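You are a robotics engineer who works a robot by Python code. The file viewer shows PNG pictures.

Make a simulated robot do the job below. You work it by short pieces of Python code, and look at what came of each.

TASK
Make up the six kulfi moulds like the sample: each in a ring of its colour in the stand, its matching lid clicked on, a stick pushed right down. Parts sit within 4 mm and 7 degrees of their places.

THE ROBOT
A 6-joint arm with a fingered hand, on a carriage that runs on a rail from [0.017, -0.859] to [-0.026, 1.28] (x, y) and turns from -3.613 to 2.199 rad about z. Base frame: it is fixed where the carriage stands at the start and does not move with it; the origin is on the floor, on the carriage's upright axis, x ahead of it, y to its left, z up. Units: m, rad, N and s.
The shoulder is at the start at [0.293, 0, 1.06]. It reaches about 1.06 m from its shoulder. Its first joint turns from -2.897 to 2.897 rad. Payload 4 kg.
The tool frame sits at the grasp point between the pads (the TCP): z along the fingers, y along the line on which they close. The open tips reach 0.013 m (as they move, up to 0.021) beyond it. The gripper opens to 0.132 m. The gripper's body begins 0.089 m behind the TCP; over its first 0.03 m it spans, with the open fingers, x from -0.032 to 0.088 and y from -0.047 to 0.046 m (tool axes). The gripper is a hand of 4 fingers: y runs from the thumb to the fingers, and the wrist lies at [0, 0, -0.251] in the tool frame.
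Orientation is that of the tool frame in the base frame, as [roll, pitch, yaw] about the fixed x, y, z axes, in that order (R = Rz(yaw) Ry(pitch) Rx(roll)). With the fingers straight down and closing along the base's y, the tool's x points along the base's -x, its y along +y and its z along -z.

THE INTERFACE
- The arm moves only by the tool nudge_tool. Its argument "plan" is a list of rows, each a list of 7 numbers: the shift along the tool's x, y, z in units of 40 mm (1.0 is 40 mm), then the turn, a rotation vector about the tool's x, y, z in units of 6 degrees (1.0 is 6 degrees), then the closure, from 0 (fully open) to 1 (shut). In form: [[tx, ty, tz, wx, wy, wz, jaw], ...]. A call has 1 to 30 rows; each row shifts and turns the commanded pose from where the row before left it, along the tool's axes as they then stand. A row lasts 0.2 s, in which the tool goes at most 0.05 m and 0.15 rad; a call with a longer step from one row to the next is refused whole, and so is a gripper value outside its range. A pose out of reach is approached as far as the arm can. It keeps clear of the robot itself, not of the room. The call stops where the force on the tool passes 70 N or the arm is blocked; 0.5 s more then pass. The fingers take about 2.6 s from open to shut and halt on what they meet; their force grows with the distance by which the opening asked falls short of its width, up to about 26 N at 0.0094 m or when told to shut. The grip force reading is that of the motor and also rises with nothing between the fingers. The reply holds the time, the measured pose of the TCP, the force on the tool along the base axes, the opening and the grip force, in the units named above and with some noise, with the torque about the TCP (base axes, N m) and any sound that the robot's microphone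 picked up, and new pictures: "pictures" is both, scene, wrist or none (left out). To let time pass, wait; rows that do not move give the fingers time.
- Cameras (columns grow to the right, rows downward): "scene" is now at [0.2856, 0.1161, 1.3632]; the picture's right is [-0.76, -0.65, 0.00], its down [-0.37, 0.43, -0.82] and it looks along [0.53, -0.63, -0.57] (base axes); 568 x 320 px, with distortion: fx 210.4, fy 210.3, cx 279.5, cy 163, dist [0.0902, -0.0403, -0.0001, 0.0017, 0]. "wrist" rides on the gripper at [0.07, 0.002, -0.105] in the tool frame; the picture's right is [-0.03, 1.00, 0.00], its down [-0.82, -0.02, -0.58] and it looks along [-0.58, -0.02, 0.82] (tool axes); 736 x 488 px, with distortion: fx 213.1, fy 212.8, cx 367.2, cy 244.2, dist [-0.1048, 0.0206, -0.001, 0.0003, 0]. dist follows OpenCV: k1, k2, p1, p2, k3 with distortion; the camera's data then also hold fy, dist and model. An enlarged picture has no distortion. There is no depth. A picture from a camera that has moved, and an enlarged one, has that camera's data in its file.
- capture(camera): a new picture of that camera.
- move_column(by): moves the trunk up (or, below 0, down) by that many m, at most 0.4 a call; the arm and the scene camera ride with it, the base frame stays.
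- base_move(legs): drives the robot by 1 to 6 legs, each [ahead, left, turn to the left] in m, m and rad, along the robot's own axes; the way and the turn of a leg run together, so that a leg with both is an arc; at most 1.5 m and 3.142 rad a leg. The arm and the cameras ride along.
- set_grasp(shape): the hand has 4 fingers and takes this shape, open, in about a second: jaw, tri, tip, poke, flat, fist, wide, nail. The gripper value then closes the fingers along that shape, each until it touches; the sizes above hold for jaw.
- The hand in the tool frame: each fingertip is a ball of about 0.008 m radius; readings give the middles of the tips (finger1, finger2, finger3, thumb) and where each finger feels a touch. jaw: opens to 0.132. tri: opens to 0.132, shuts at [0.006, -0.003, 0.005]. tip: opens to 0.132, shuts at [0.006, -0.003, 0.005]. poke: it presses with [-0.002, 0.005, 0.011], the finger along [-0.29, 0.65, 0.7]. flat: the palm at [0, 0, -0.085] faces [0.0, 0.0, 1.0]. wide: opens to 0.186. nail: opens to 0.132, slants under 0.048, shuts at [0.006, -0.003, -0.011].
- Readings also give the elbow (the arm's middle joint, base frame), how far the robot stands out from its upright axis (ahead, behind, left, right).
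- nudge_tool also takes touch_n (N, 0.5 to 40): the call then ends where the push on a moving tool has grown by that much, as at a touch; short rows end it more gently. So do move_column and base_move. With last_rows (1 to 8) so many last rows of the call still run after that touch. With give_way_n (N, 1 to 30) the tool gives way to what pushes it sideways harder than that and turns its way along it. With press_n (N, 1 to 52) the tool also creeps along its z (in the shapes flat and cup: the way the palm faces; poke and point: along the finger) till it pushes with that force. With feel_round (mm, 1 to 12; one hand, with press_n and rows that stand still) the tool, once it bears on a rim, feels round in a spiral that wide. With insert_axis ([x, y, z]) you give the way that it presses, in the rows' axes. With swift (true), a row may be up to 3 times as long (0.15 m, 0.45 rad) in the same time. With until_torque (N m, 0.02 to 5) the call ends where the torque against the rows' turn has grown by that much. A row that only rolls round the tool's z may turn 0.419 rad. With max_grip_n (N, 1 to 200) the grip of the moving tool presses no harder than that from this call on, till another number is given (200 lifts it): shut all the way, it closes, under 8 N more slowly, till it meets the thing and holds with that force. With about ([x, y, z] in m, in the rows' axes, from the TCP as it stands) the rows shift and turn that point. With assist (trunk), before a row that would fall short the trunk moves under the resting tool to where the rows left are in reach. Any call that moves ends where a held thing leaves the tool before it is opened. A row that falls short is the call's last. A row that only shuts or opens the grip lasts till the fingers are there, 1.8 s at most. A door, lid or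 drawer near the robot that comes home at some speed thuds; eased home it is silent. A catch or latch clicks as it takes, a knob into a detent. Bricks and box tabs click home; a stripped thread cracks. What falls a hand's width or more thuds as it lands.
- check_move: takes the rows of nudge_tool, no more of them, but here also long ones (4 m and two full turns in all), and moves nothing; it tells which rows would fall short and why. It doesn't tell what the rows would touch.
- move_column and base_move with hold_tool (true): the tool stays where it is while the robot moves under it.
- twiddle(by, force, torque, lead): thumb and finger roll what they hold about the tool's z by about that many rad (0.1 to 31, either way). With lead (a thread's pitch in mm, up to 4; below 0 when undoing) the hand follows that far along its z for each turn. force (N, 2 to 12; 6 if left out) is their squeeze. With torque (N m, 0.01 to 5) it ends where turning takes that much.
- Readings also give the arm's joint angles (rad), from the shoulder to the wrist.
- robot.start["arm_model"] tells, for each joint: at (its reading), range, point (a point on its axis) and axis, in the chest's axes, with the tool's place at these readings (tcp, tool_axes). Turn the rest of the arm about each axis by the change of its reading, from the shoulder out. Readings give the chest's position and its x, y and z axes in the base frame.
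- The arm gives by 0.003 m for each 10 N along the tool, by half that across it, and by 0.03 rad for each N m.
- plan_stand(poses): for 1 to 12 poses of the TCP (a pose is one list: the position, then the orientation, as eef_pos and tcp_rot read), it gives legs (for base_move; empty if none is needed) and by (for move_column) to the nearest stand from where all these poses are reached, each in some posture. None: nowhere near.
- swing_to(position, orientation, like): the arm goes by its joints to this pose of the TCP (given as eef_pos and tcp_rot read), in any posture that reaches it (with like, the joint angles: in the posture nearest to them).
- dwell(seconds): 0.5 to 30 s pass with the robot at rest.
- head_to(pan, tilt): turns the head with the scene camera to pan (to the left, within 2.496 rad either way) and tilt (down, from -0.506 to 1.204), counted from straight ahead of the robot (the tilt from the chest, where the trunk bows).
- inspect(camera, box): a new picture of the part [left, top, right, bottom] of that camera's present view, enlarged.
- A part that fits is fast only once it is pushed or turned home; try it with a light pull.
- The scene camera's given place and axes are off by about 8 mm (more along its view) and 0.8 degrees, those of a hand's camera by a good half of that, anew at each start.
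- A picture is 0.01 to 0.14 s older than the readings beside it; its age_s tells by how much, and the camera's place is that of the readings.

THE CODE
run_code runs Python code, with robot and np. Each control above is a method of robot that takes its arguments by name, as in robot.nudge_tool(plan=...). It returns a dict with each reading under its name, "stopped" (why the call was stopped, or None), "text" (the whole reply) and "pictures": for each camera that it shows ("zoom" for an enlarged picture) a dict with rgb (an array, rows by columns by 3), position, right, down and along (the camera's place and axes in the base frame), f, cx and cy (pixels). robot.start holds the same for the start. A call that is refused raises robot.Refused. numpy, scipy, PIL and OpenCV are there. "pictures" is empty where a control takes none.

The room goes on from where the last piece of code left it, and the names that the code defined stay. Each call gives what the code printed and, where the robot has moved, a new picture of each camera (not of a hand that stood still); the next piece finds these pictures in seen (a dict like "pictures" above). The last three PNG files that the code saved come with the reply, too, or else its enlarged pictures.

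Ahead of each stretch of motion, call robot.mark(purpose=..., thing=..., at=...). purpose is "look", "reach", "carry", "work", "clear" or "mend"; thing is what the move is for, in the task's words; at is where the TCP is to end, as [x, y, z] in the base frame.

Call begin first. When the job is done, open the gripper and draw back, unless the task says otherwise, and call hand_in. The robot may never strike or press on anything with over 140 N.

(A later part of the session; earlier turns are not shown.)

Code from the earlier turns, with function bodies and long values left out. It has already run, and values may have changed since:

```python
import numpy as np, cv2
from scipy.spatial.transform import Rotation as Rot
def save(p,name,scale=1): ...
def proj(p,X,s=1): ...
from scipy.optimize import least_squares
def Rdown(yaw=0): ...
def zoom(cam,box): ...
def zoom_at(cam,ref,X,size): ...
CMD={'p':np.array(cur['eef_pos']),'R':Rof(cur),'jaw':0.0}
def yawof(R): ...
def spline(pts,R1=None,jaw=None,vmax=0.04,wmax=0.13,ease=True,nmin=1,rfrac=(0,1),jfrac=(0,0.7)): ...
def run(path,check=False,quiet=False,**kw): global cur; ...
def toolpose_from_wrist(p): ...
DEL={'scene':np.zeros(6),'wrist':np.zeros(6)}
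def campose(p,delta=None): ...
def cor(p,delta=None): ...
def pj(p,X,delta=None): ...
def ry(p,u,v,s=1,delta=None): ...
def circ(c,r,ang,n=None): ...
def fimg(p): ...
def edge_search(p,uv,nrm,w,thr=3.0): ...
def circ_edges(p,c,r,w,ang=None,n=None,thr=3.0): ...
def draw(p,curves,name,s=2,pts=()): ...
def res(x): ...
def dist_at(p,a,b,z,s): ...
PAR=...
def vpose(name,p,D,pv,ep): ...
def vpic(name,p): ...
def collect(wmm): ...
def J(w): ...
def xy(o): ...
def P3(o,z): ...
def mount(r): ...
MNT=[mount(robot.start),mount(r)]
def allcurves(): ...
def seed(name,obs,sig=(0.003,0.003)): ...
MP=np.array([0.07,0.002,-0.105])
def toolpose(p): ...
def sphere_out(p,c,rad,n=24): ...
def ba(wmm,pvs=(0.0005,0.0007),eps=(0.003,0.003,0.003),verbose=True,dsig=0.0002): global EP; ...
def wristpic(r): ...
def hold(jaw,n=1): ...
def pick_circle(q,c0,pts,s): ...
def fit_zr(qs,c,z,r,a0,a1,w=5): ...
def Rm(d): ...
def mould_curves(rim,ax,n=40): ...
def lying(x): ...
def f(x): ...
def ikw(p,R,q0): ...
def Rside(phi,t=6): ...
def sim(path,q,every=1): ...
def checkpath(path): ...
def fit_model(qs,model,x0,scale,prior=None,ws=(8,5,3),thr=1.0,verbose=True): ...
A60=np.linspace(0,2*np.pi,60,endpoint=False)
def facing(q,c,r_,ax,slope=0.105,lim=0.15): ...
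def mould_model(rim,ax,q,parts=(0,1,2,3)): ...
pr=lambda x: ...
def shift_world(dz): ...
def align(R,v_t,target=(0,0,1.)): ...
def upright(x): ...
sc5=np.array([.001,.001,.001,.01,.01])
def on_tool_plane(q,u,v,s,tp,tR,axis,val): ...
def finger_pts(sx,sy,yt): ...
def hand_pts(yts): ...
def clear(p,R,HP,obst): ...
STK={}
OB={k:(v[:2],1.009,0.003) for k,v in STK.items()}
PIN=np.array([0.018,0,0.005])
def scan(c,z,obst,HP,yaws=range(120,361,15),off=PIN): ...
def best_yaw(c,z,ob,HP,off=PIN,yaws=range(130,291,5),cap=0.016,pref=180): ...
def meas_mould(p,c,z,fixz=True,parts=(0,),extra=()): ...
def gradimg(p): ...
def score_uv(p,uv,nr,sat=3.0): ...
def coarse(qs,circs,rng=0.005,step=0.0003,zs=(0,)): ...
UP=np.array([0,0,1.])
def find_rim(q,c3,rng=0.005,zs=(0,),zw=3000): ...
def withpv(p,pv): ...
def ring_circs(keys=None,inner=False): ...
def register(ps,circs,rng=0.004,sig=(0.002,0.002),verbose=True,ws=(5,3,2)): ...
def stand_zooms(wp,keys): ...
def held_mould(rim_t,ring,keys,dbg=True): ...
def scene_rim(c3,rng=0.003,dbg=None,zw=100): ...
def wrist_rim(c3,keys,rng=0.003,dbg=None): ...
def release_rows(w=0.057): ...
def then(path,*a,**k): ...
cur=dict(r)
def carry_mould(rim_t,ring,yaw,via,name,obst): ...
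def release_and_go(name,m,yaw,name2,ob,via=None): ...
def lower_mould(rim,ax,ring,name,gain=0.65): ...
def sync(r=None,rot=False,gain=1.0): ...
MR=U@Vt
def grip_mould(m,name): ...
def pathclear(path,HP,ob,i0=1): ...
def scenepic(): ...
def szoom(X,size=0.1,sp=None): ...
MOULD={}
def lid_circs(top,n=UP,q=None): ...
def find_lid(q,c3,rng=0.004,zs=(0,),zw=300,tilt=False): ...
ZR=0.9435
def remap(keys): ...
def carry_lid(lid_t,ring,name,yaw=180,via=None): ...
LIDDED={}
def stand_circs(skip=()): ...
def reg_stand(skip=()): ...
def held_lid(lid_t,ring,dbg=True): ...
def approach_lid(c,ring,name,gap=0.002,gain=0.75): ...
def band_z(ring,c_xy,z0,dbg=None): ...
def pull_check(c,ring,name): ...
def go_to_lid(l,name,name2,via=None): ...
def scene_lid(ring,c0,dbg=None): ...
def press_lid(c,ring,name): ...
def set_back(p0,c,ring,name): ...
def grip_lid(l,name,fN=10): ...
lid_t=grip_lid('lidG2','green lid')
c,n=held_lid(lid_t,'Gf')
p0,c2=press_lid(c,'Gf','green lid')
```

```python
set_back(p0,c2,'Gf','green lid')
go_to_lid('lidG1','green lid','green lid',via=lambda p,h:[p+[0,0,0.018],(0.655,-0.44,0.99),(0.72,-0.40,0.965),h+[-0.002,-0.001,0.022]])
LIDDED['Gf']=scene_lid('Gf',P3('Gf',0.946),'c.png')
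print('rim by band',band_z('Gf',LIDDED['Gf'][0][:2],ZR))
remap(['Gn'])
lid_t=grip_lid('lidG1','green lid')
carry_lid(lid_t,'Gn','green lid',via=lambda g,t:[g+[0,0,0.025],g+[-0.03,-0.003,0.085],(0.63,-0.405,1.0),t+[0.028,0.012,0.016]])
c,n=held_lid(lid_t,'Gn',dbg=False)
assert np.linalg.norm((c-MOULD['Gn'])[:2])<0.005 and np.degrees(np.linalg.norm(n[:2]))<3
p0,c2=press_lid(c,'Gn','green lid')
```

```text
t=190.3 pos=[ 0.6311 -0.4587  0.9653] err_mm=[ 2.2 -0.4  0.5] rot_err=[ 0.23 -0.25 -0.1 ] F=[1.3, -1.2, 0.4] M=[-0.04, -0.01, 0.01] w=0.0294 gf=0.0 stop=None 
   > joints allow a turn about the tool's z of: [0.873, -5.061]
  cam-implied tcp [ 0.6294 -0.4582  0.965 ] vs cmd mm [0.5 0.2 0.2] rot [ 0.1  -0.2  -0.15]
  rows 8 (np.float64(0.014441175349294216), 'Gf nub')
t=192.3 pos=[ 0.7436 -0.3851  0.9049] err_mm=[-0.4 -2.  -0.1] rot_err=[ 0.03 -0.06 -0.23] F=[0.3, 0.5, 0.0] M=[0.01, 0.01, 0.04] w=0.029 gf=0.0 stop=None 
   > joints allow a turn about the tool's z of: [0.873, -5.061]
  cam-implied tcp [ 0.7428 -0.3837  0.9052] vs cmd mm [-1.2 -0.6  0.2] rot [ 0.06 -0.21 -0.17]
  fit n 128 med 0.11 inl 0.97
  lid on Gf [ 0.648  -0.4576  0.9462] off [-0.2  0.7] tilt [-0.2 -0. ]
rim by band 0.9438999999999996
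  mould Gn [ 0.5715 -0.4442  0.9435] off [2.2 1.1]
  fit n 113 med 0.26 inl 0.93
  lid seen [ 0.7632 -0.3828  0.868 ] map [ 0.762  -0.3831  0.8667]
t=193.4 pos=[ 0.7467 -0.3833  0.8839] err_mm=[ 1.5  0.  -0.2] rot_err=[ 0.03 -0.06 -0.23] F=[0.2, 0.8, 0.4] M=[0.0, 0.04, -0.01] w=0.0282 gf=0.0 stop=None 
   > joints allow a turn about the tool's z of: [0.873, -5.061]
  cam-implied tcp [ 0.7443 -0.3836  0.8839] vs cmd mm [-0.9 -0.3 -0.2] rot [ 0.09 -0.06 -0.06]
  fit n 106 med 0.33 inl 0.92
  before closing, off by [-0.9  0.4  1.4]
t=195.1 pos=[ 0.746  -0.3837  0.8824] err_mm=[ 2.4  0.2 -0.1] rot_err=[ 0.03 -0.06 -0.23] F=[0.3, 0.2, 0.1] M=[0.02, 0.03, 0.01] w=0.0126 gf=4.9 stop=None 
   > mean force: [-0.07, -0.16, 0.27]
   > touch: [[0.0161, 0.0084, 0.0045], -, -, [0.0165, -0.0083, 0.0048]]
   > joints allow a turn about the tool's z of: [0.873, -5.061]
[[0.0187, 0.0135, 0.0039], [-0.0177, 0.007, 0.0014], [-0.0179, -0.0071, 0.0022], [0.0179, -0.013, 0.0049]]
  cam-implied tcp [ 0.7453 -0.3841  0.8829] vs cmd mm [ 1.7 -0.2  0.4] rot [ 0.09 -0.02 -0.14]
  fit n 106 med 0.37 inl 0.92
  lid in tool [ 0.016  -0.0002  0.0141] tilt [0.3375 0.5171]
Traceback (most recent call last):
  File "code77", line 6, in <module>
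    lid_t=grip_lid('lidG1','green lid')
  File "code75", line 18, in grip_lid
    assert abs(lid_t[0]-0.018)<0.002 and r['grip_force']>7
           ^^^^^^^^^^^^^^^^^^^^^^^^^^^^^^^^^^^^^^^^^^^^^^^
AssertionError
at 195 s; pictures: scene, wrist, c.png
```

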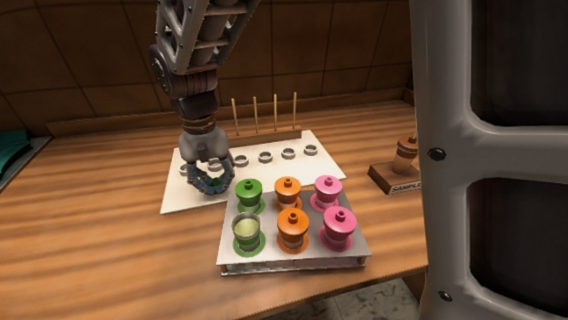

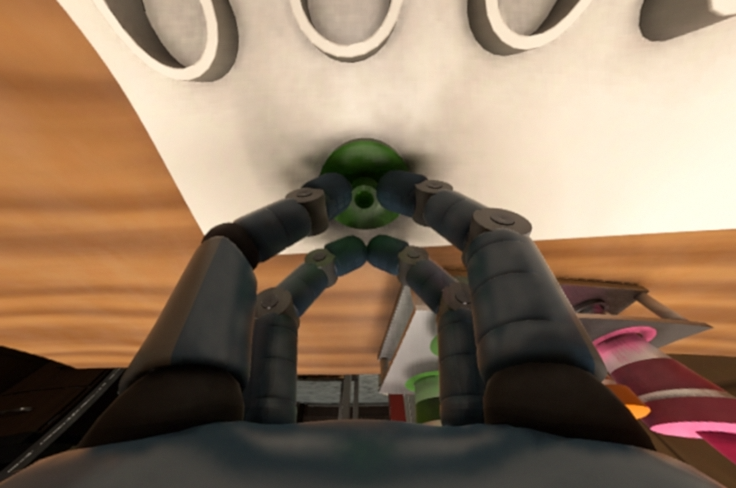

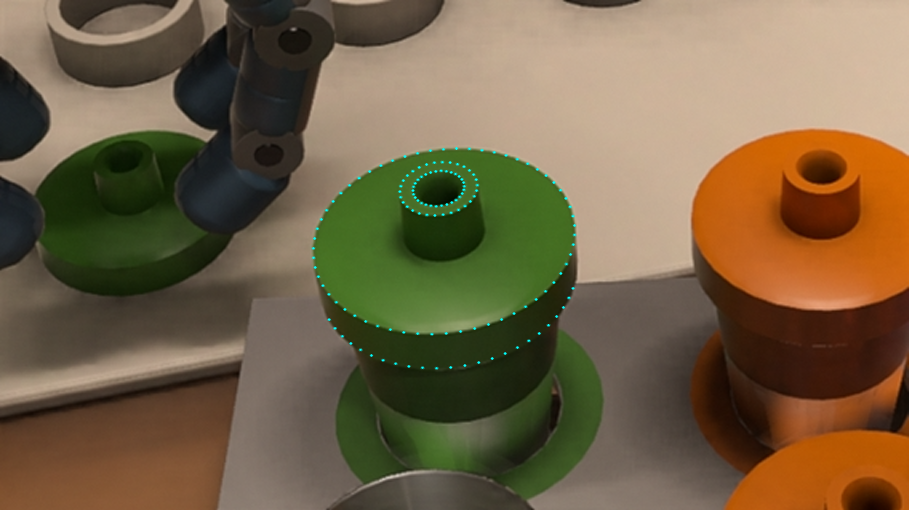

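```python
p0=CMD['p'].copy();R_=CMD['R'];g=p0+[-0.0031,0.0002,0]
robot.mark(purpose='mend',thing='green lid',at=list(g))
r=run([(p0,R_,J(0.022)),(g,R_,J(0.022)),(g,R_,J(0.022))],pictures='both');wp=sync(r);tp,tR=toolpose(wp)
c,n=find_lid(zoom('wrist',[280,120,450,250]),tp+tR@np.array([0.018,-0.0004,0.0145]),zs=(-0.002,-0.001,0,0.001,0.002),zw=100);lt=tR.T@(c-tp);print(lt)
assert 0.0178<lt[0]<0.0203
g=CMD['p'].copy()
r=run([(g,R_,J(w)) for w in (0.014,0.008,0.0)],max_grip_n=10,pictures='both');wp=sync(r);tp,tR=toolpose(wp)
c,n=find_lid(zoom('wrist',[280,120,450,250]),tp+tR@lt,zs=(-0.001,0,0.001),zw=100);lid_t=tR.T@(c-tp);print(lid_t)
assert r['grip_force']>7
carry_lid(lid_t,'Gn','green lid',via=lambda g,t:[g+[0,0,0.025],g+[-0.03,-0.003,0.085],(0.63,-0.405,1.0),t+[0.028,0.012,0.016]])
c,n=held_lid(lid_t,'Gn',dbg=False)
assert np.linalg.norm((c-MOULD['Gn'])[:2])<0.005 and np.degrees(np.linalg.norm(n[:2]))<3
p0,c2=press_lid(c,'Gn','green lid')
```

```text
t=197.0 pos=[ 0.7433 -0.3846  0.8831] err_mm=[ 1.1 -0.7  0.2] rot_err=[ 0.01 -0.05 -0.19] F=[0.1, 0.1, 0.2] M=[-0.01, 0.0, -0.02] w=0.0209 gf=0.1 stop=None 
   > joints allow a turn about the tool's z of: [0.873, -5.061]
  cam-implied tcp [ 0.7425 -0.3843  0.8828] vs cmd mm [ 0.3 -0.4 -0.1] rot [ 0.   -0.15 -0.04]
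  fit n 110 med 0.32 inl 0.95
[0.0186 0.0002 0.0144]
t=198.2 pos=[ 0.7434 -0.3846  0.8831] err_mm=[ 0.9 -0.3  0.3] rot_err=[ 0.01 -0.05 -0.19] F=[-0.8, 0.9, 0.5] M=[0.01, -0.02, -0.01] w=0.0145 gf=10.3 stop=None 
   > mean force: [-0.04, -0.21, -0.09]
   > touch: [[0.0187, 0.0088, 0.004], -, -, [0.0166, -0.0085, 0.0042]]
   > joints allow a turn about the tool's z of: [0.873, -5.061]
  cam-implied tcp [ 0.7426 -0.3843  0.8827] vs cmd mm [ 0.1 -0.  -0.1] rot [ 0.   -0.14 -0.04]
  fit n 113 med 0.37 inl 0.93
[ 0.0185 -0.0001  0.0137]
  rows 11 clearance (np.float64(0.009999999999999846), 'Gn')
t=200.9 pos=[ 0.5558 -0.4433  0.9764] err_mm=[ 2.8  1.  -0.3] rot_err=[ 0.03 -0.06 -0.23] F=[-0.6, -0.1, 0.2] M=[0.02, -0.01, 0.0] w=0.0145 gf=9.9 stop=None 
   > touch: [[0.0188, 0.0078, 0.0044], -, -, [0.0169, -0.0083, 0.0047]]
   > joints allow a turn about the tool's z of: [0.698, -5.236]
  cam-implied tcp [ 0.5555 -0.4443  0.9764] vs cmd mm [ 2.4  0.  -0.3] rot [ 0.13 -0.19 -0.16]
  reg [-0.   0.1 -1.8 -0.4  7.3 -1.3] n 982 med 0.27
  fit n 108 med 0.29 inl 0.91
  wrist only [ 0.5731 -0.4441  0.9612] [0.5 0.5]
  fit n 126 med 0.36 inl 0.85
  lid [ 0.5731 -0.4441  0.9611] tilt [0.7 0.4] mould [ 0.5715 -0.4442  0.9435] d mm [ 1.6  0.2 17.6]
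t=201.6 pos=[ 0.5537 -0.4427  0.9707] err_mm=[-0.5  1.7 -0.1] rot_err=[ 0.   -0.01 -0.13] F=[0.7, -0.5, 0.4] M=[0.0, 0.0, 0.01] w=0.0145 gf=10.2 stop=None 
   > touch: [[0.0189, 0.0079, 0.0042], -, -, [0.0172, -0.008, 0.0045]]
   > joints allow a turn about the tool's z of: [0.698, -5.236]
  cam-implied tcp [ 0.5517 -0.4438  0.9707] vs cmd mm [-2.5  0.6 -0.1] rot [-0.06 -0.02 -0.19]
  reg [ 1.3 -0.2 -1.7  1.   6.3  0.1] n 983 med 0.33
  fit n 101 med 0.27 inl 0.91
  wrist only [ 0.5708 -0.4438  0.9557] [0.6 0.6]
  fit n 124 med 0.32 inl 0.9
  lid [ 0.5708 -0.4439  0.9556] tilt [0.8 0.7] mould [ 0.5715 -0.4442  0.9435] d mm [-0.7  0.3 12.1]
t=203.8 pos=[ 0.5541 -0.4426  0.9619] err_mm=[1.9 1.4 8.8] rot_err=[ 0.   -0.12 -0.19] F=[0.3, -0.9, 1.1] M=[-0.01, -0.05, -0.04] w=0.0146 gf=9.5 stop=stopped in row 8: the force on the tool changed by as much as was asked; the commanded pose now lies on the row's line, as far along as the tool got 
   > touch: [[0.0185, 0.0083, 0.0045], -, -, [0.0173, -0.0071, 0.0042]]
   > joints allow a turn about the tool's z of: [0.698, -5.236]
   > heard: snap
   > stopped in row 8: the force on the tool changed by as much as was asked; the commanded pose now lies on the row's line, as far along as the tool got
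  reg [ 1.3 -0.4 -0.9  1.5  5.1 -1.2] n 972 med 0.38
  fit n 100 med 0.34 inl 0.91
  wrist only [ 0.5715 -0.4436  0.9467] [0.6 0. ]
  fit n 134 med 0.36 inl 0.84
  lid [ 0.5714 -0.4436  0.9465] tilt [0.7 0. ] mould [ 0.5715 -0.4442  0.9435] d mm [-0.1  0.6  3. ]
  cam-implied tcp [ 0.5522 -0.4434  0.9609] vs cmd mm [-0.   0.7  7.8] rot [-0.02 -0.06 -0.15]
t=204.6 pos=[ 0.5534 -0.4439  0.9659] err_mm=[ 1.2 -0.5  0.8] rot_err=[ 0.   -0.01 -0.19] F=[0.3, -1.2, -0.8] M=[0.0, 0.01, 0.03] w=0.0146 gf=10.4 stop=None 
   > touch: [[0.0188, 0.008, 0.0036], -, -, [0.0169, -0.0067, 0.0042]]
   > joints allow a turn about the tool's z of: [0.698, -5.236]
  hand rose 4.3 mould rose 1.8 0.9432999999999997 0.9450999999999995
  reg [ 0.6  0.4 -1.2 -0.3  7.3 -2.1] n 969 med 0.33
  fit n 107 med 0.29 inl 0.9
  wrist only [ 0.5712 -0.4431  0.9506] [1.  0.4]
  fit n 138 med 0.37 inl 0.87
  lid [ 0.5711 -0.4431  0.9505] tilt [1.1 0.3] mould [ 0.5715 -0.4442  0.9435] d mm [-0.4  1.1  7. ]
  lid top over rim (pulled) mm 4.0 lid rose 3.9
at 205 s; pictures: scene, wrist, a.png, b.png
```

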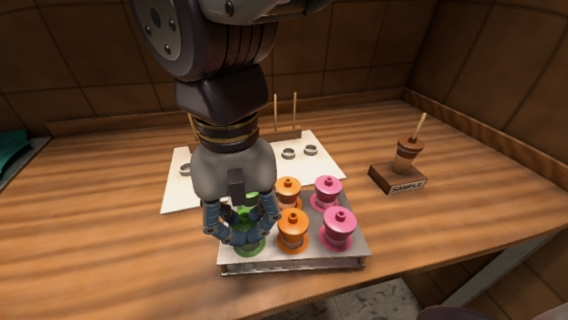

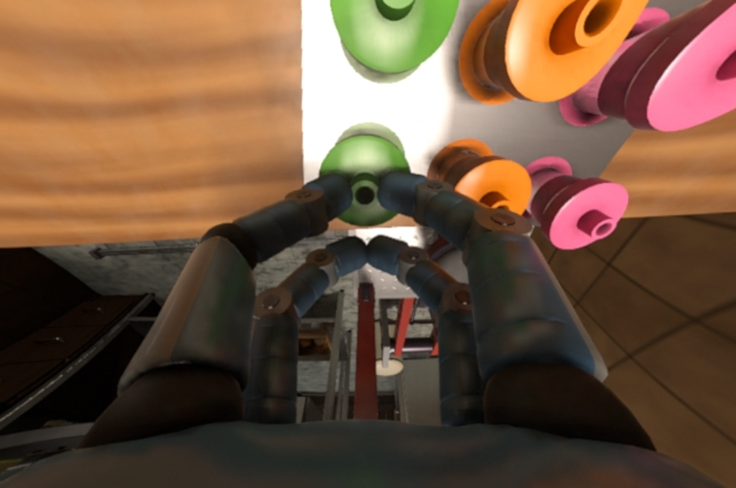

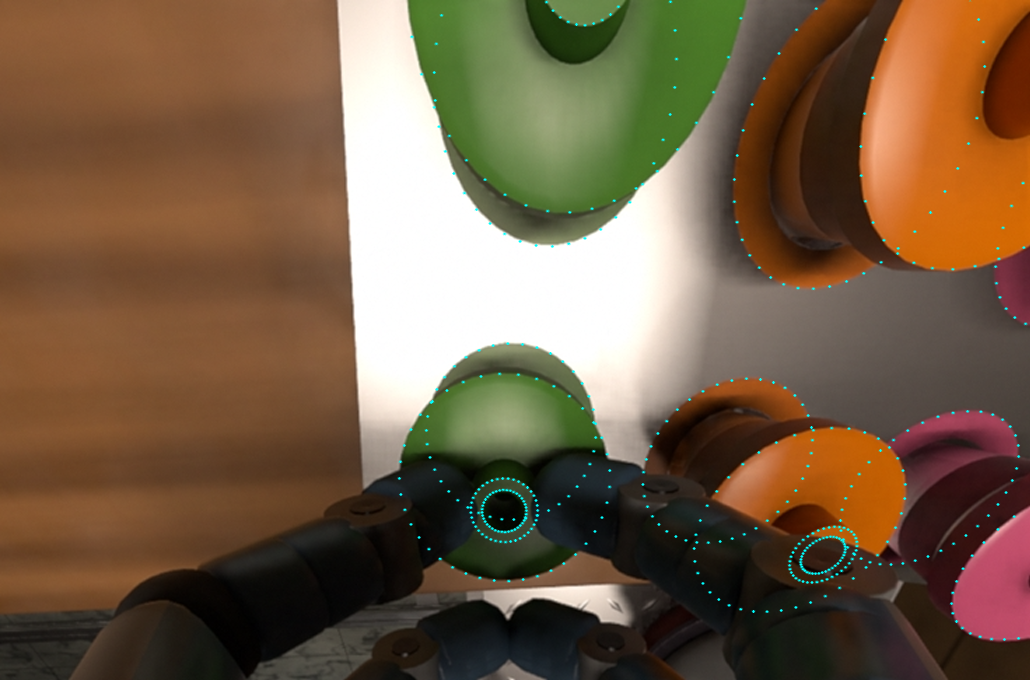

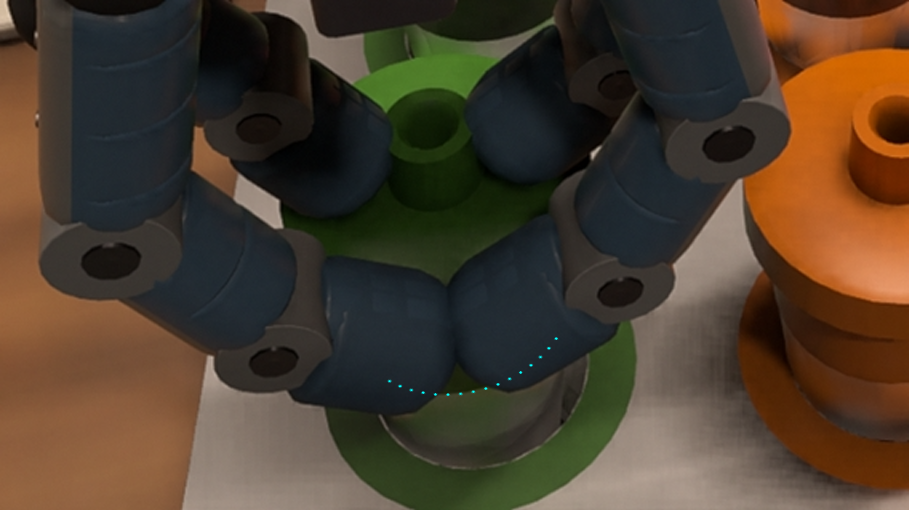

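```python
r=robot.dwell(seconds=0.8);print([l for l in r['text'].split('\n') if 'force' in l]);mf=r.get('mean force',r['force'])
assert mf[2]<-0.35
set_back(p0,c2,'Gn','green lid')
STK['st1'][2]=1.007
for k in STK: OB[k]=(STK[k][:2],1.009,0.003)
PS=np.array([0.0188,-0.0004,0.005])
ob={k:v for k,v in OB.items() if k!='st1'}
HPs=hand_pts([[0.019,0.008]]*4)
for d in (0.02,0.025,0.03): print(d,scan(STK['st1'][:2],1.008-d,ob,HPs,range(150,220,10),PS))
def go_to_stick(k,via=None):
    p0=CMD['p'].copy();Rg=Rdown(180);h=np.r_[STK[k][:2],1.008+0.018]-Rg@PS
    robot.mark(purpose='reach',thing='stick',at=list(h))
    dv=h-p0;dv[2]=0;dv/=np.linalg.norm(dv)
    pts=via(p0,h) if via else [p0+[0,0,0.025],np.r_[(p0+dv*0.04)[:2],1.035],np.r_[(h-dv*0.05)[:2],1.04]]
    path=spline(pts+[h],Rg,jaw=J(0.022),vmax=0.036,jfrac=(0.2,0.7))
    cl=pathclear(path,hand_pts([[0.023,0.019]]*4),OB);print('  rows',len(path),cl);assert cl[0]>0.004
    r=run(path,check=True,pictures='both');MNT.append(mount(r));sync(r,rot=True)
go_to_stick('st1')
LIDDED['Gn']=scene_lid('Gn',P3('Gn',0.946),'c.png')
print('rim by band',band_z('Gn',LIDDED['Gn'][0][:2],ZR))
save(zoom('wrist',[270,60,470,260]),'a.png',1.5);save(szoom(STK['st1']-[0,0,0.05],0.2),'b.png',2)
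```

```text
['force: [0.1, -0.4, -1.1]', 'mean force: [-0.02, 0.0, -0.59]', 'grip_force: 9.9']
t=207.6 pos=[ 0.5522 -0.4445  0.9638] err_mm=[ 1.5  0.6 -0.1] rot_err=[ 0.   -0.01 -0.19] F=[0.4, 0.5, -0.6] M=[-0.02, -0.02, -0.01] w=0.0294 gf=0.1 stop=None 
   > joints allow a turn about the tool's z of: [0.698, -5.236]
  cam-implied tcp [ 0.553  -0.4463  0.9638] vs cmd mm [ 2.2 -1.2 -0.1] rot [-0.05 -0.03 -0.11]
0.02 150:22 160:16 170:11 180:8 190:9 200:12 210:4
0.025 150:22 160:15 170:9 180:6 190:7 200:10 210:3
0.03 150:21 160:14 170:8 180:4 190:5 200:9 210:1
  rows 14 (np.float64(0.014584818023097943), 'st1')
t=210.9 pos=[ 0.9134 -0.3312  1.0316] err_mm=[-0.2  1.6  0.6] rot_err=[ 0.03 -0.06 -0.17] F=[0.6, -0.2, -0.5] M=[0.02, -0.01, 0.01] w=0.0214 gf=0.1 stop=None 
   > joints allow a turn about the tool's z of: [0.873, -4.887]
  cam-implied tcp [ 0.9122 -0.3313  1.031 ] vs cmd mm [-1.3  1.5  0. ] rot [-0.   -0.06 -0.05]
  fit n 129 med 0.22 inl 0.91
  lid on Gn [ 0.5697 -0.4445  0.9462] off [0.4 0.7] tilt [-0.3  0. ]
rim by band 0.9438999999999996
at 211 s; pictures: scene, wrist, c.png, a.png, b.png
```

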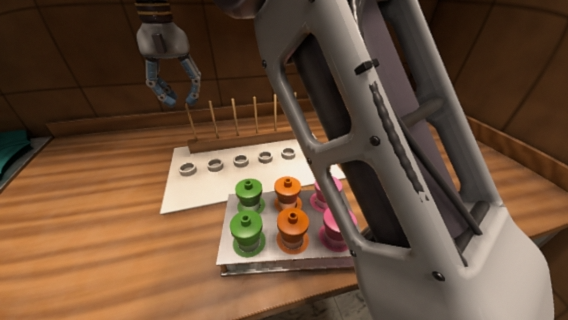

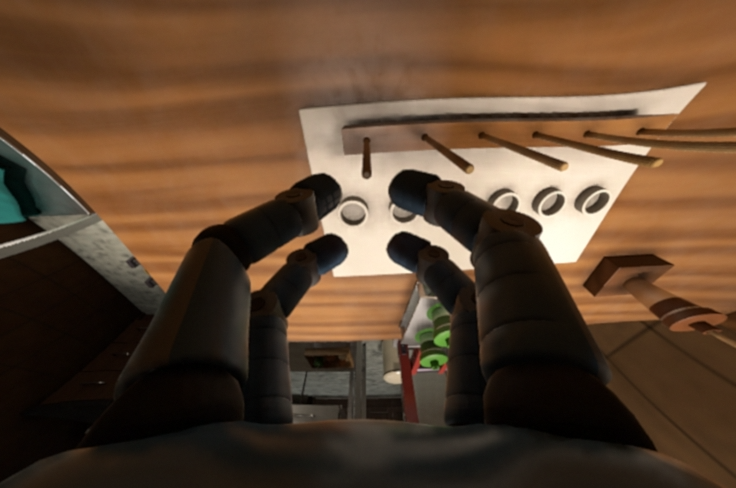

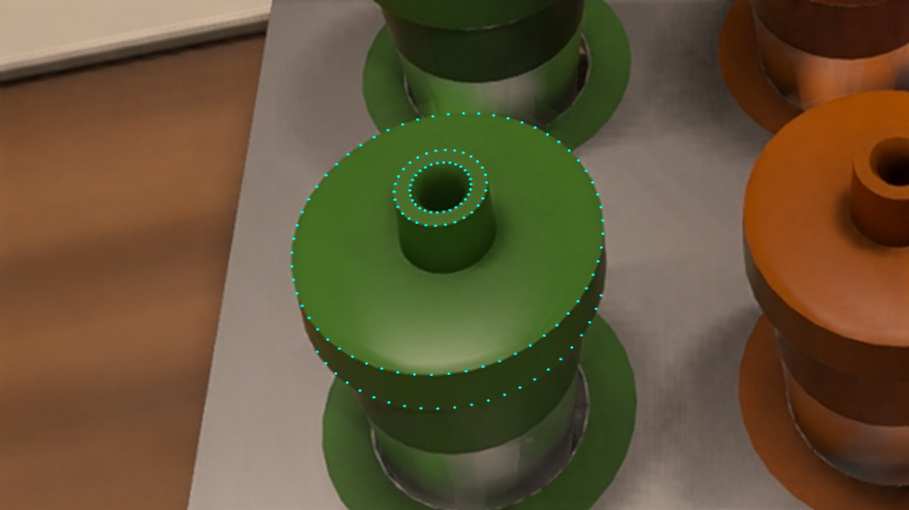

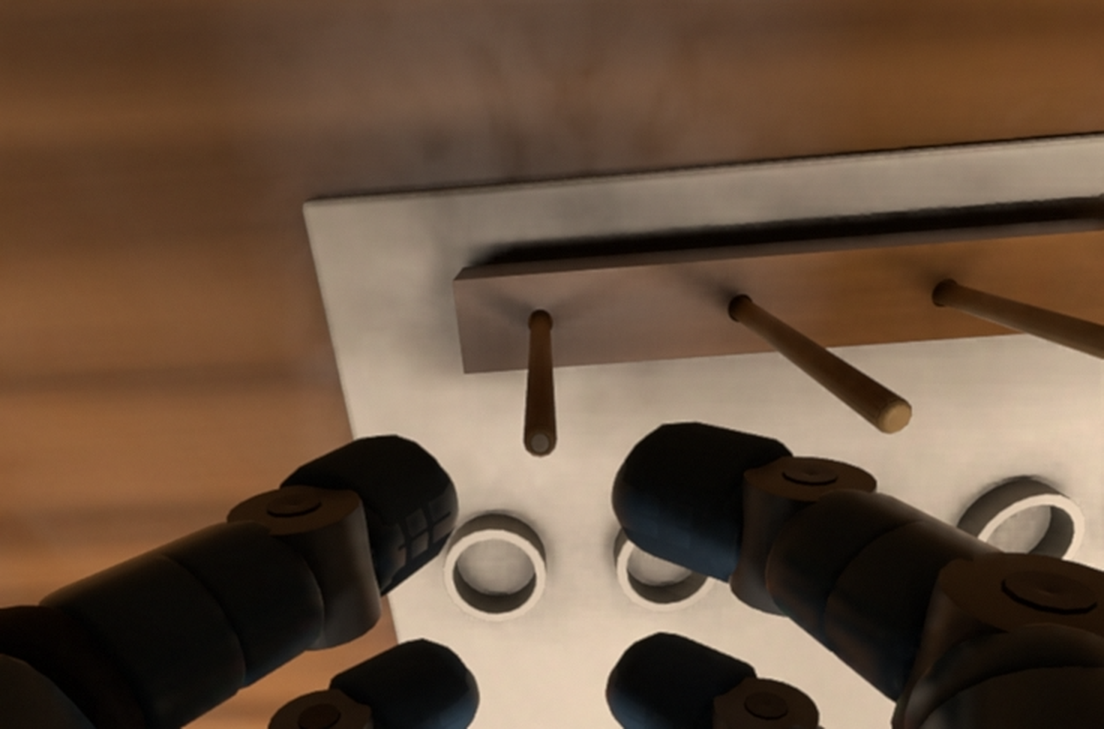

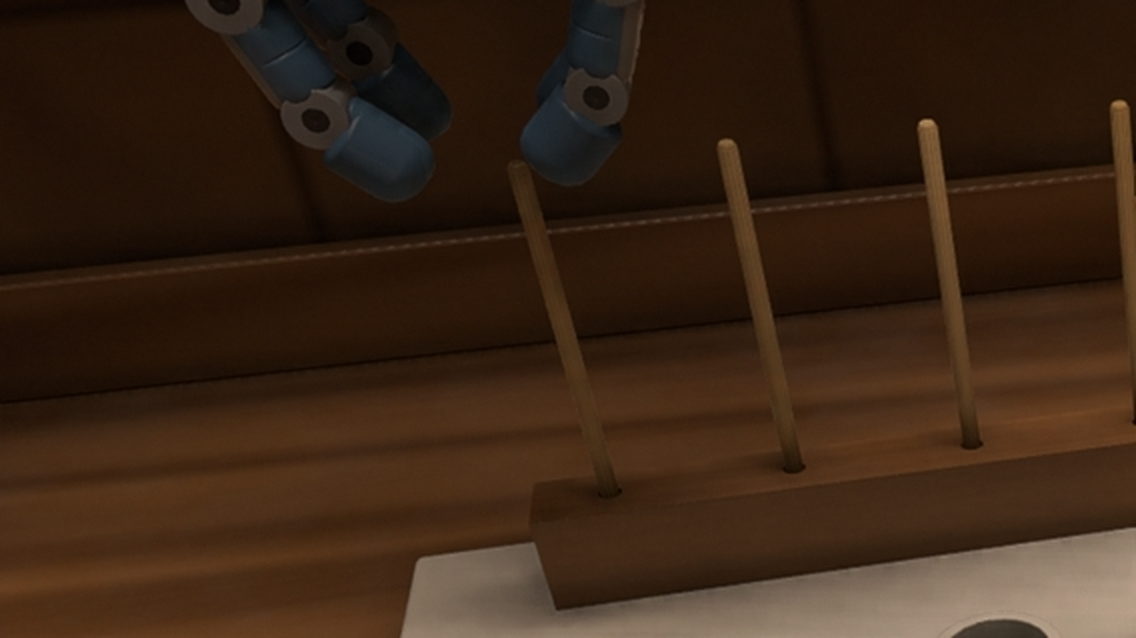

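```python
RS=0.003;LS=0.150
def stick_pts(q,T,d,ss,top=True,foot=False,L=None):
    L=L or LS;o,_=campose(q);P=[];Tn=[]
    A=T-np.outer(ss,d);v=A-o;v/=np.linalg.norm(v,axis=1)[:,None];sd=np.cross(d,v);sd/=np.linalg.norm(sd,axis=1)[:,None]
    P+=[A+RS*sd,A-RS*sd];Tn+=[np.tile(d,(len(ss),1))]*2
    for use,c,sg in((top,T-d*0.0024,1),(foot,T-d*(L-0.0024),-1)):
        if not use: continue
        v=(c-o)/np.linalg.norm(c-o);e1=np.cross(d,v);e1/=np.linalg.norm(e1);e2=np.cross(v,e1);e2*=np.sign(e2@d)*sg
        th=np.linspace(0.15,np.pi-0.15,15)
        P.append(c+RS*(np.outer(np.cos(th),e1)+np.outer(np.sin(th),e2)));Tn.append(np.outer(-np.sin(th),e1)+np.outer(np.cos(th),e2))
    return np.vstack(P),np.vstack(Tn)
def uvn(q,P,Tn):
    qc=cor(q);uv=proj(qc,P);t=proj(qc,P+Tn*1e-4)-uv;t/=np.linalg.norm(t,axis=1)[:,None];return uv,np.stack([t[:,1],-t[:,0]],1)
def fit_pts(qs,model,x0,scale,prior=None,ws=(4,3,2),thr=0.7,verbose=True):
    x=np.array(x0,float)
    for w in ws:
        D=[]
        for q in qs:
            uv,nr=uvn(q,*model(x,q));e,ok=edge_search(q,uv,nr,w,thr);D.append((q,cor(q),e,nr,ok))
        def f(x):
            o=[((proj(qc,model(x,q)[0])-e)*nr).sum(1)[ok] for q,qc,e,nr,ok in D]
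            if prior is not None: o.append(prior(x))
            return np.concatenate(o)
        s=least_squares(lambda y:f(x+y*scale),np.zeros(len(x)),loss='cauchy',f_scale=max(0.6,w/4));x=x+s.x*scale
    if verbose: print('  fit n',len(s.fun),'med',round(np.median(abs(s.fun)),2),'inl',round((abs(s.fun)<1).mean(),2))
    return x
def coarse_pts(qs,pts,D,sat=3.0):
    S=np.zeros(len(D))
    for q in qs:
        P,Tn=pts(q);uv,nr=uvn(q,P,Tn)
        UV=proj(cor(q),(P[None]+D[:,None]).reshape(-1,3)).reshape(len(D),-1,2);S+=score_uv(q,UV,nr[None],sat)
    return D[np.argmax(S)]
def grid(rx,ry_,rz,st=0.0003):
    f=lambda r_:np.arange(-r_,r_+1e-9,st) if r_>0 else [0.]
    return np.array([[a_,b_,c_] for a_ in f(rx) for b_ in f(ry_) for c_ in f(rz)])
wp=wristpic(cur)
wz=zoom_at('wrist',cor(wp),STK['st1']-[0,0,0.03],0.07);sz=szoom(STK['st1']-[0,0,0.05],0.15)
T0_=np.r_[STK['st1'][:2],1.008]
ss=np.linspace(0.004,0.11,30)
d=coarse_pts([sz],lambda q:stick_pts(q,T0_,UP,ss),grid(0,0.003,0.003));print('scene',d)
d2=coarse_pts([wz],lambda q:stick_pts(q,T0_+[0,0,d[2]],UP,ss[:8]),grid(0.004,0.004,0));print('wrist',d2)
x=fit_pts([wz,sz],lambda x,q:stick_pts(q,*upright(x),ss),np.r_[T0_+d2+[0,0,d[2]],0,0],sc5,lambda x:x[3:]*30);print(x)
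draw(wz,[stick_pts(wz,*upright(x),ss)[0]],'a.png',1.5);draw(sz,[stick_pts(sz,*upright(x),ss)[0]],'b.png',2);
```

```text
scene [ 0.     -0.0003 -0.0009]
wrist [0.0011 0.0002 0.    ]
  fit n 123 med 0.41 inl 0.98
[ 0.9334 -0.3324  1.0066 -0.0034  0.0006]
at 211 s; pictures: a.png, b.png
```

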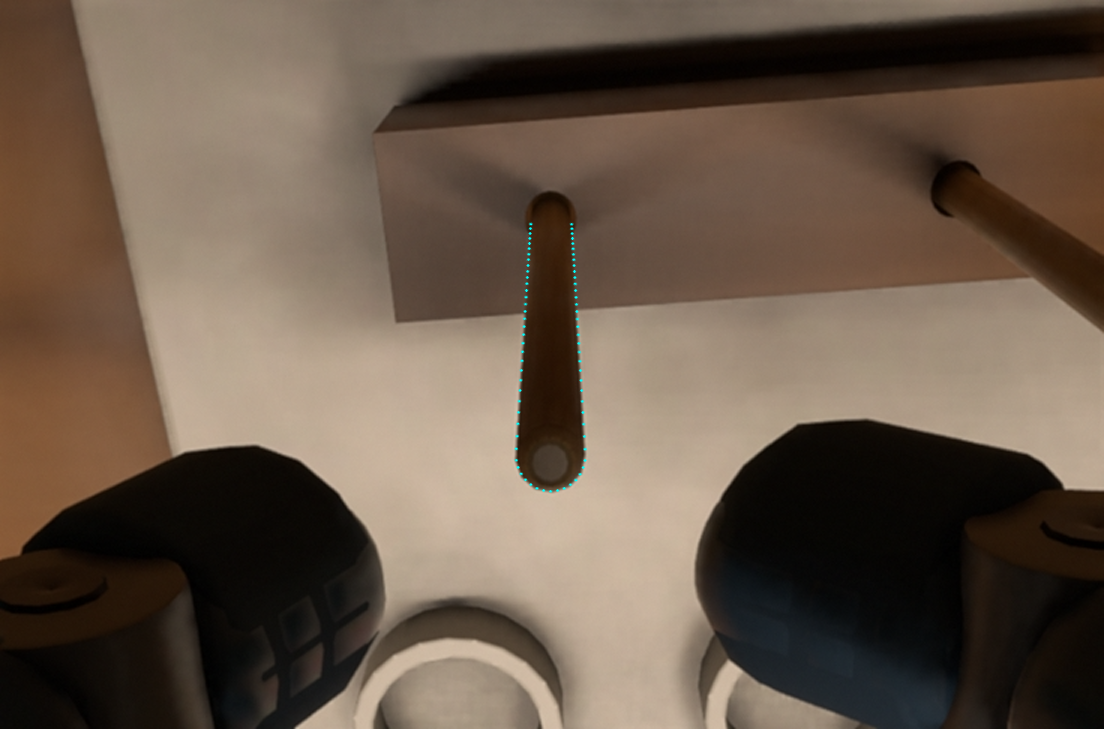

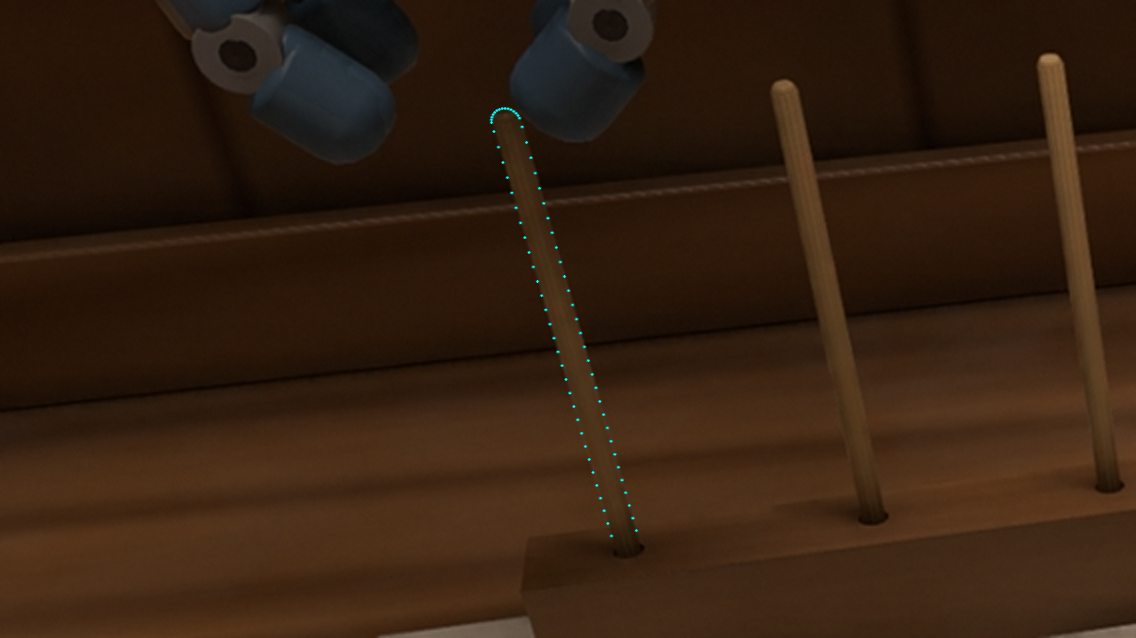

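```python
ZT=1.0066
def cam2tool(q,X):
    "point given in q's (registered) world -> tool frame, through the fixed camera mount"
    o,R=campose(q);Xc=(np.atleast_2d(X)-o)@R
    Xg=Xc@Rot.from_rotvec(DEL['wrist'][3:]).as_matrix().T+DEL['wrist'][:3]
    return np.squeeze(Xg@MR.T+MP)
c1_,c6_=xy('c1'),xy('c6')
for i in (3,4): PAR[f'c{i}.x'],PAR[f'c{i}.y']=c1_+(c6_-c1_)*(i-1)/5
def reg_cups():
    wp=wristpic(cur);q=cor(wp);zs_=[];cs=[]
    for i in range(1,7):
        X=P3(f'c{i}',PAR['zc']);uv=proj(q,X)[0]
        cs+=[(X,PAR['Rc'],UP,A60),(X,PAR['Rci'],UP,A60)]
        if 100<uv[0]<636 and 0<uv[1]<400: zs_.append(zoom_at('wrist',q,X,0.07))
    return register(zs_,cs,rng=0.003,ws=(3,2))
def standing_stick(k,dbg=None):
    pv=reg_cups();wp=wristpic(cur);T=np.r_[STK[k][:2],ZT]
    wz=withpv(zoom_at('wrist',cor(wp),T-[0,0,0.025],0.06),pv);ss=np.linspace(0.004,0.10,30)
    d=coarse_pts([wz],lambda q:stick_pts(q,T,UP,ss[:8]),grid(0.004,0.003,0))
    x=fit_pts([wz],lambda x,q:stick_pts(q,np.r_[x,ZT],UP,ss),(T+d)[:2],np.full(2,.001),ws=(5,4,3))
    T=np.r_[x,ZT];Pt=cam2tool(wz,[T,T-UP*0.023]);print('  stick',T,'pinch point in tool',Pt[1])
    if dbg: draw(wz,[stick_pts(wz,T,UP,ss)[0]],dbg,1.25)
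    return T,Pt[1]
T,pt=standing_stick('st1')
p0=CMD['p'].copy();R_=CMD['R'];e=R_@(pt-PS);g=p0+e*[0.8,0.8,1]
robot.mark(purpose='reach',thing='stick',at=list(g))
r=run([(np.r_[g[:2],p0[2]+e[2]*t],R_,J(0.019)) for t in (0.2,0.55,0.85,1)],pictures='both');sync(r)
T,pt=standing_stick('st1','a.png');print(r['fingertips'])
```

```text
reg [-0.3 -0.5 -0.3  1.3 -0.4 -1.3] n 725 med 0.34
  fit n 73 med 0.26 inl 1.0
  stick [ 0.9331 -0.3326  1.0066] pinch point in tool [0.0211 0.001  0.0471]
t=212.0 pos=[ 0.916  -0.3329  0.9893] err_mm=[ 1.9 -0.4  0.4] rot_err=[ 0.03 -0.04 -0.22] F=[-0.1, 0.6, 0.4] M=[0.0, 0.02, -0.02] w=0.0181 gf=0.1 stop=None 
   > joints allow a turn about the tool's z of: [0.873, -4.887]
  cam-implied tcp [ 0.9172 -0.3322  0.9879] vs cmd mm [ 3.1  0.3 -1. ] rot [ 0.08 -0.08 -0.12]
  reg [-2.5 -0.4 -0.2  0.1 -1.5 -0.1] n 539 med 0.27
  fit n 66 med 0.37 inl 0.91
  stick [ 0.9329 -0.3328  1.0066] pinch point in tool [0.018  0.0001 0.0041]
[[0.0174, 0.0175, 0.0047], [-0.0173, 0.0169, 0.005], [-0.0186, -0.017, 0.0058], [0.0177, -0.0169, 0.0052]]
at 212 s; pictures: scene, wrist, a.png
```

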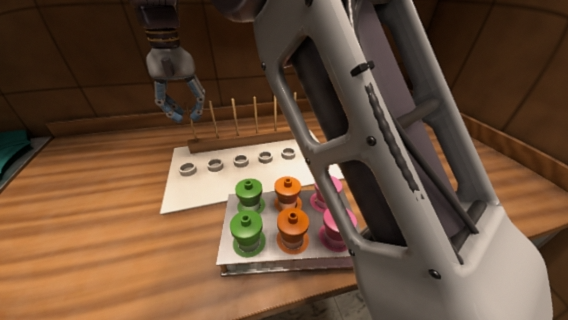

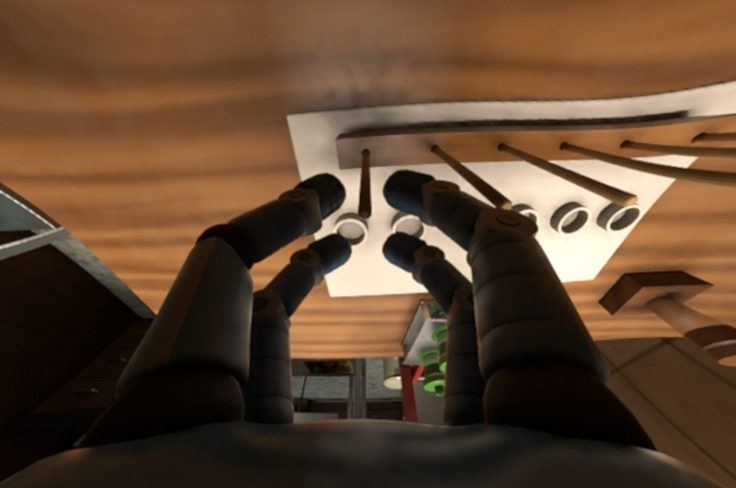

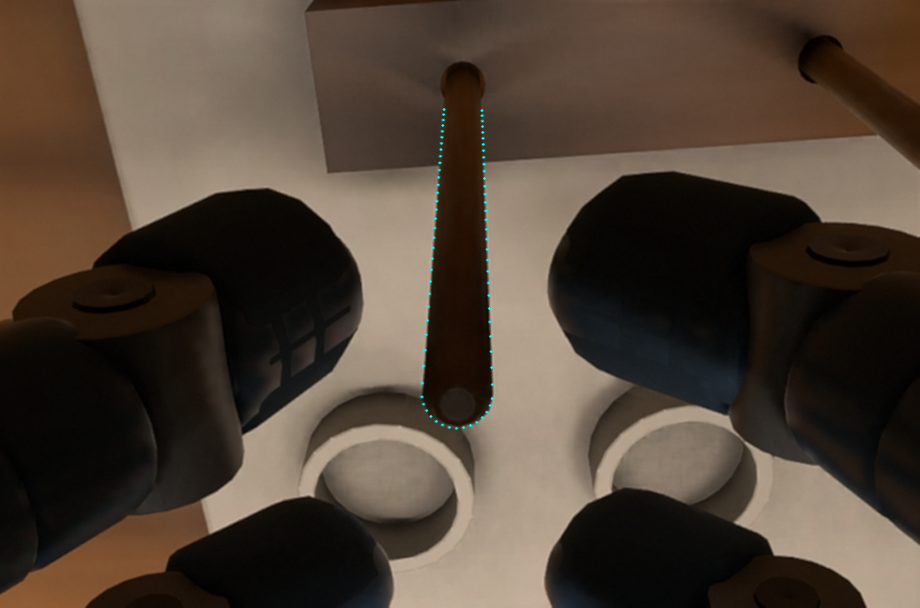

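```python
g=CMD['p'].copy();R_=CMD['R']
r=run([(g,R_,J(w)) for w in (0.012,0.007,0.003,0.0,0.0)],max_grip_n=10,pictures='both');print(r['fingertips'])
T,pt=standing_stick('st1','a.png')
save(szoom(STK['st1']-[0,0,0.04],0.15),'b.png',1.6)
```

```text
t=214.3 pos=[ 0.916  -0.3328  0.9896] err_mm=[-1.2 -0.6  1.7] rot_err=[ 0.03 -0.04 -0.22] F=[-0.1, 0.2, 0.9] M=[0.0, -0.03, 0.01] w=0.0056 gf=4.2 stop=None 
   > mean force: [0.15, -0.03, 0.21]
   > touch: [[0.0166, 0.0038, 0.0043], -, -, [0.0187, -0.0032, 0.0046]]
   > joints allow a turn about the tool's z of: [0.873, -4.887]
[[0.0188, 0.0078, 0.0041], [-0.0179, 0.0071, 0.0028], [-0.0177, -0.0056, 0.0028], [0.0173, -0.0093, 0.0055]]
  reg [-3.  -0.3 -0.1 -0.4 -3.3 -0.1] n 602 med 0.28
  fit n 51 med 0.72 inl 0.61
  stick [ 0.9315 -0.3324  1.0066] pinch point in tool [ 0.017  -0.0001  0.0044]
at 214 s; pictures: scene, wrist, a.png, b.png
```

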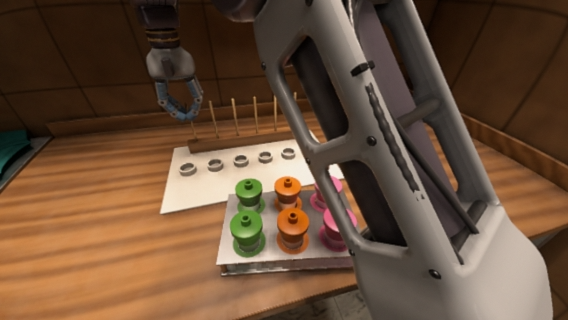

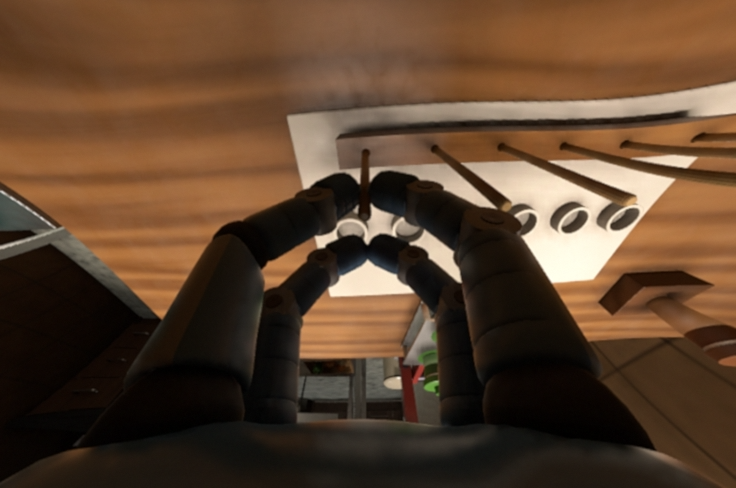

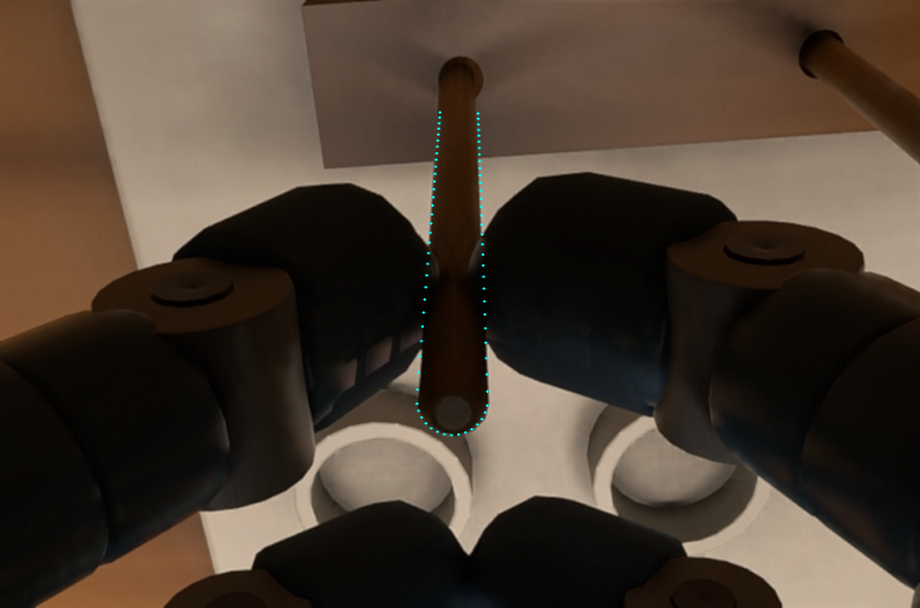

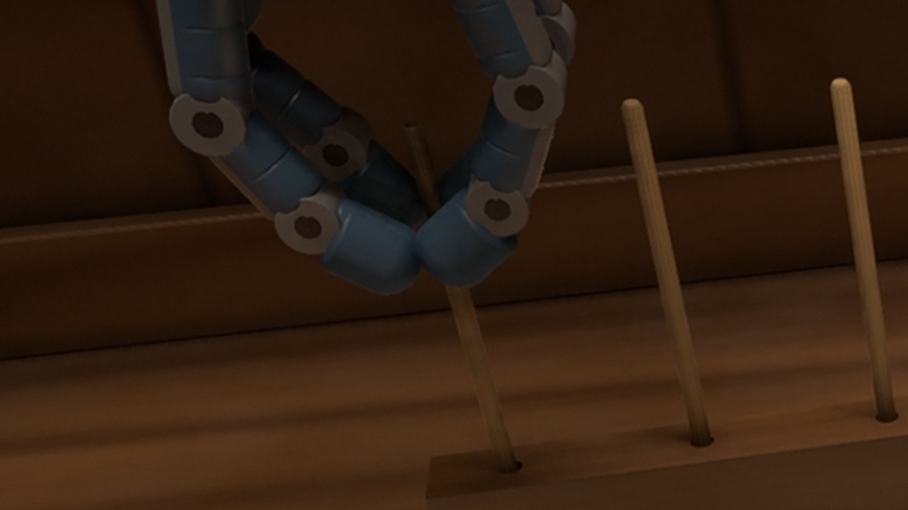

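```python
def top_in_cam(dbg=None):
    wz=zoom('wrist',[305,150,428,232]);tp,tR=toolpose(wz)
    return wz
w0=top_in_cam()
r=robot.dwell(seconds=3.0);print(r['width'],r['grip_force'],r['fingertips'],r.get('touch'))
w1=top_in_cam()
g0=cv2.cvtColor(w0['rgb'],cv2.COLOR_RGB2GRAY).astype(np.float32);g1=cv2.cvtColor(w1['rgb'],cv2.COLOR_RGB2GRAY).astype(np.float32)
im=np.hstack([w0['rgb'][:,230:500],w1['rgb'][:,230:500]]);save(np.clip((im/255.)**0.6*255,0,255).astype(np.uint8),'a.png',1.6)
for g_ in (g0,g1):
    col=g_[360:470,350:362].mean(1);dv=np.diff(col);i=np.argmax(dv);print(360+i+0.5*(dv[i-1]-dv[i+1])/(dv[i-1]-2*dv[i]+dv[i+1]))
```

```text
0.005 4.7 [[0.0188, 0.0078, 0.0041], [-0.0178, 0.007, 0.0045], [-0.0177, -0.0056, 0.0028], [0.0173, -0.0093, 0.0055]] [[0.0168, 0.0033, 0.0034], None, None, [0.018, -0.0031, 0.0054]]
422.27685967087746
422.9255315437913
at 217 s; pictures: scene, wrist, a.png
```

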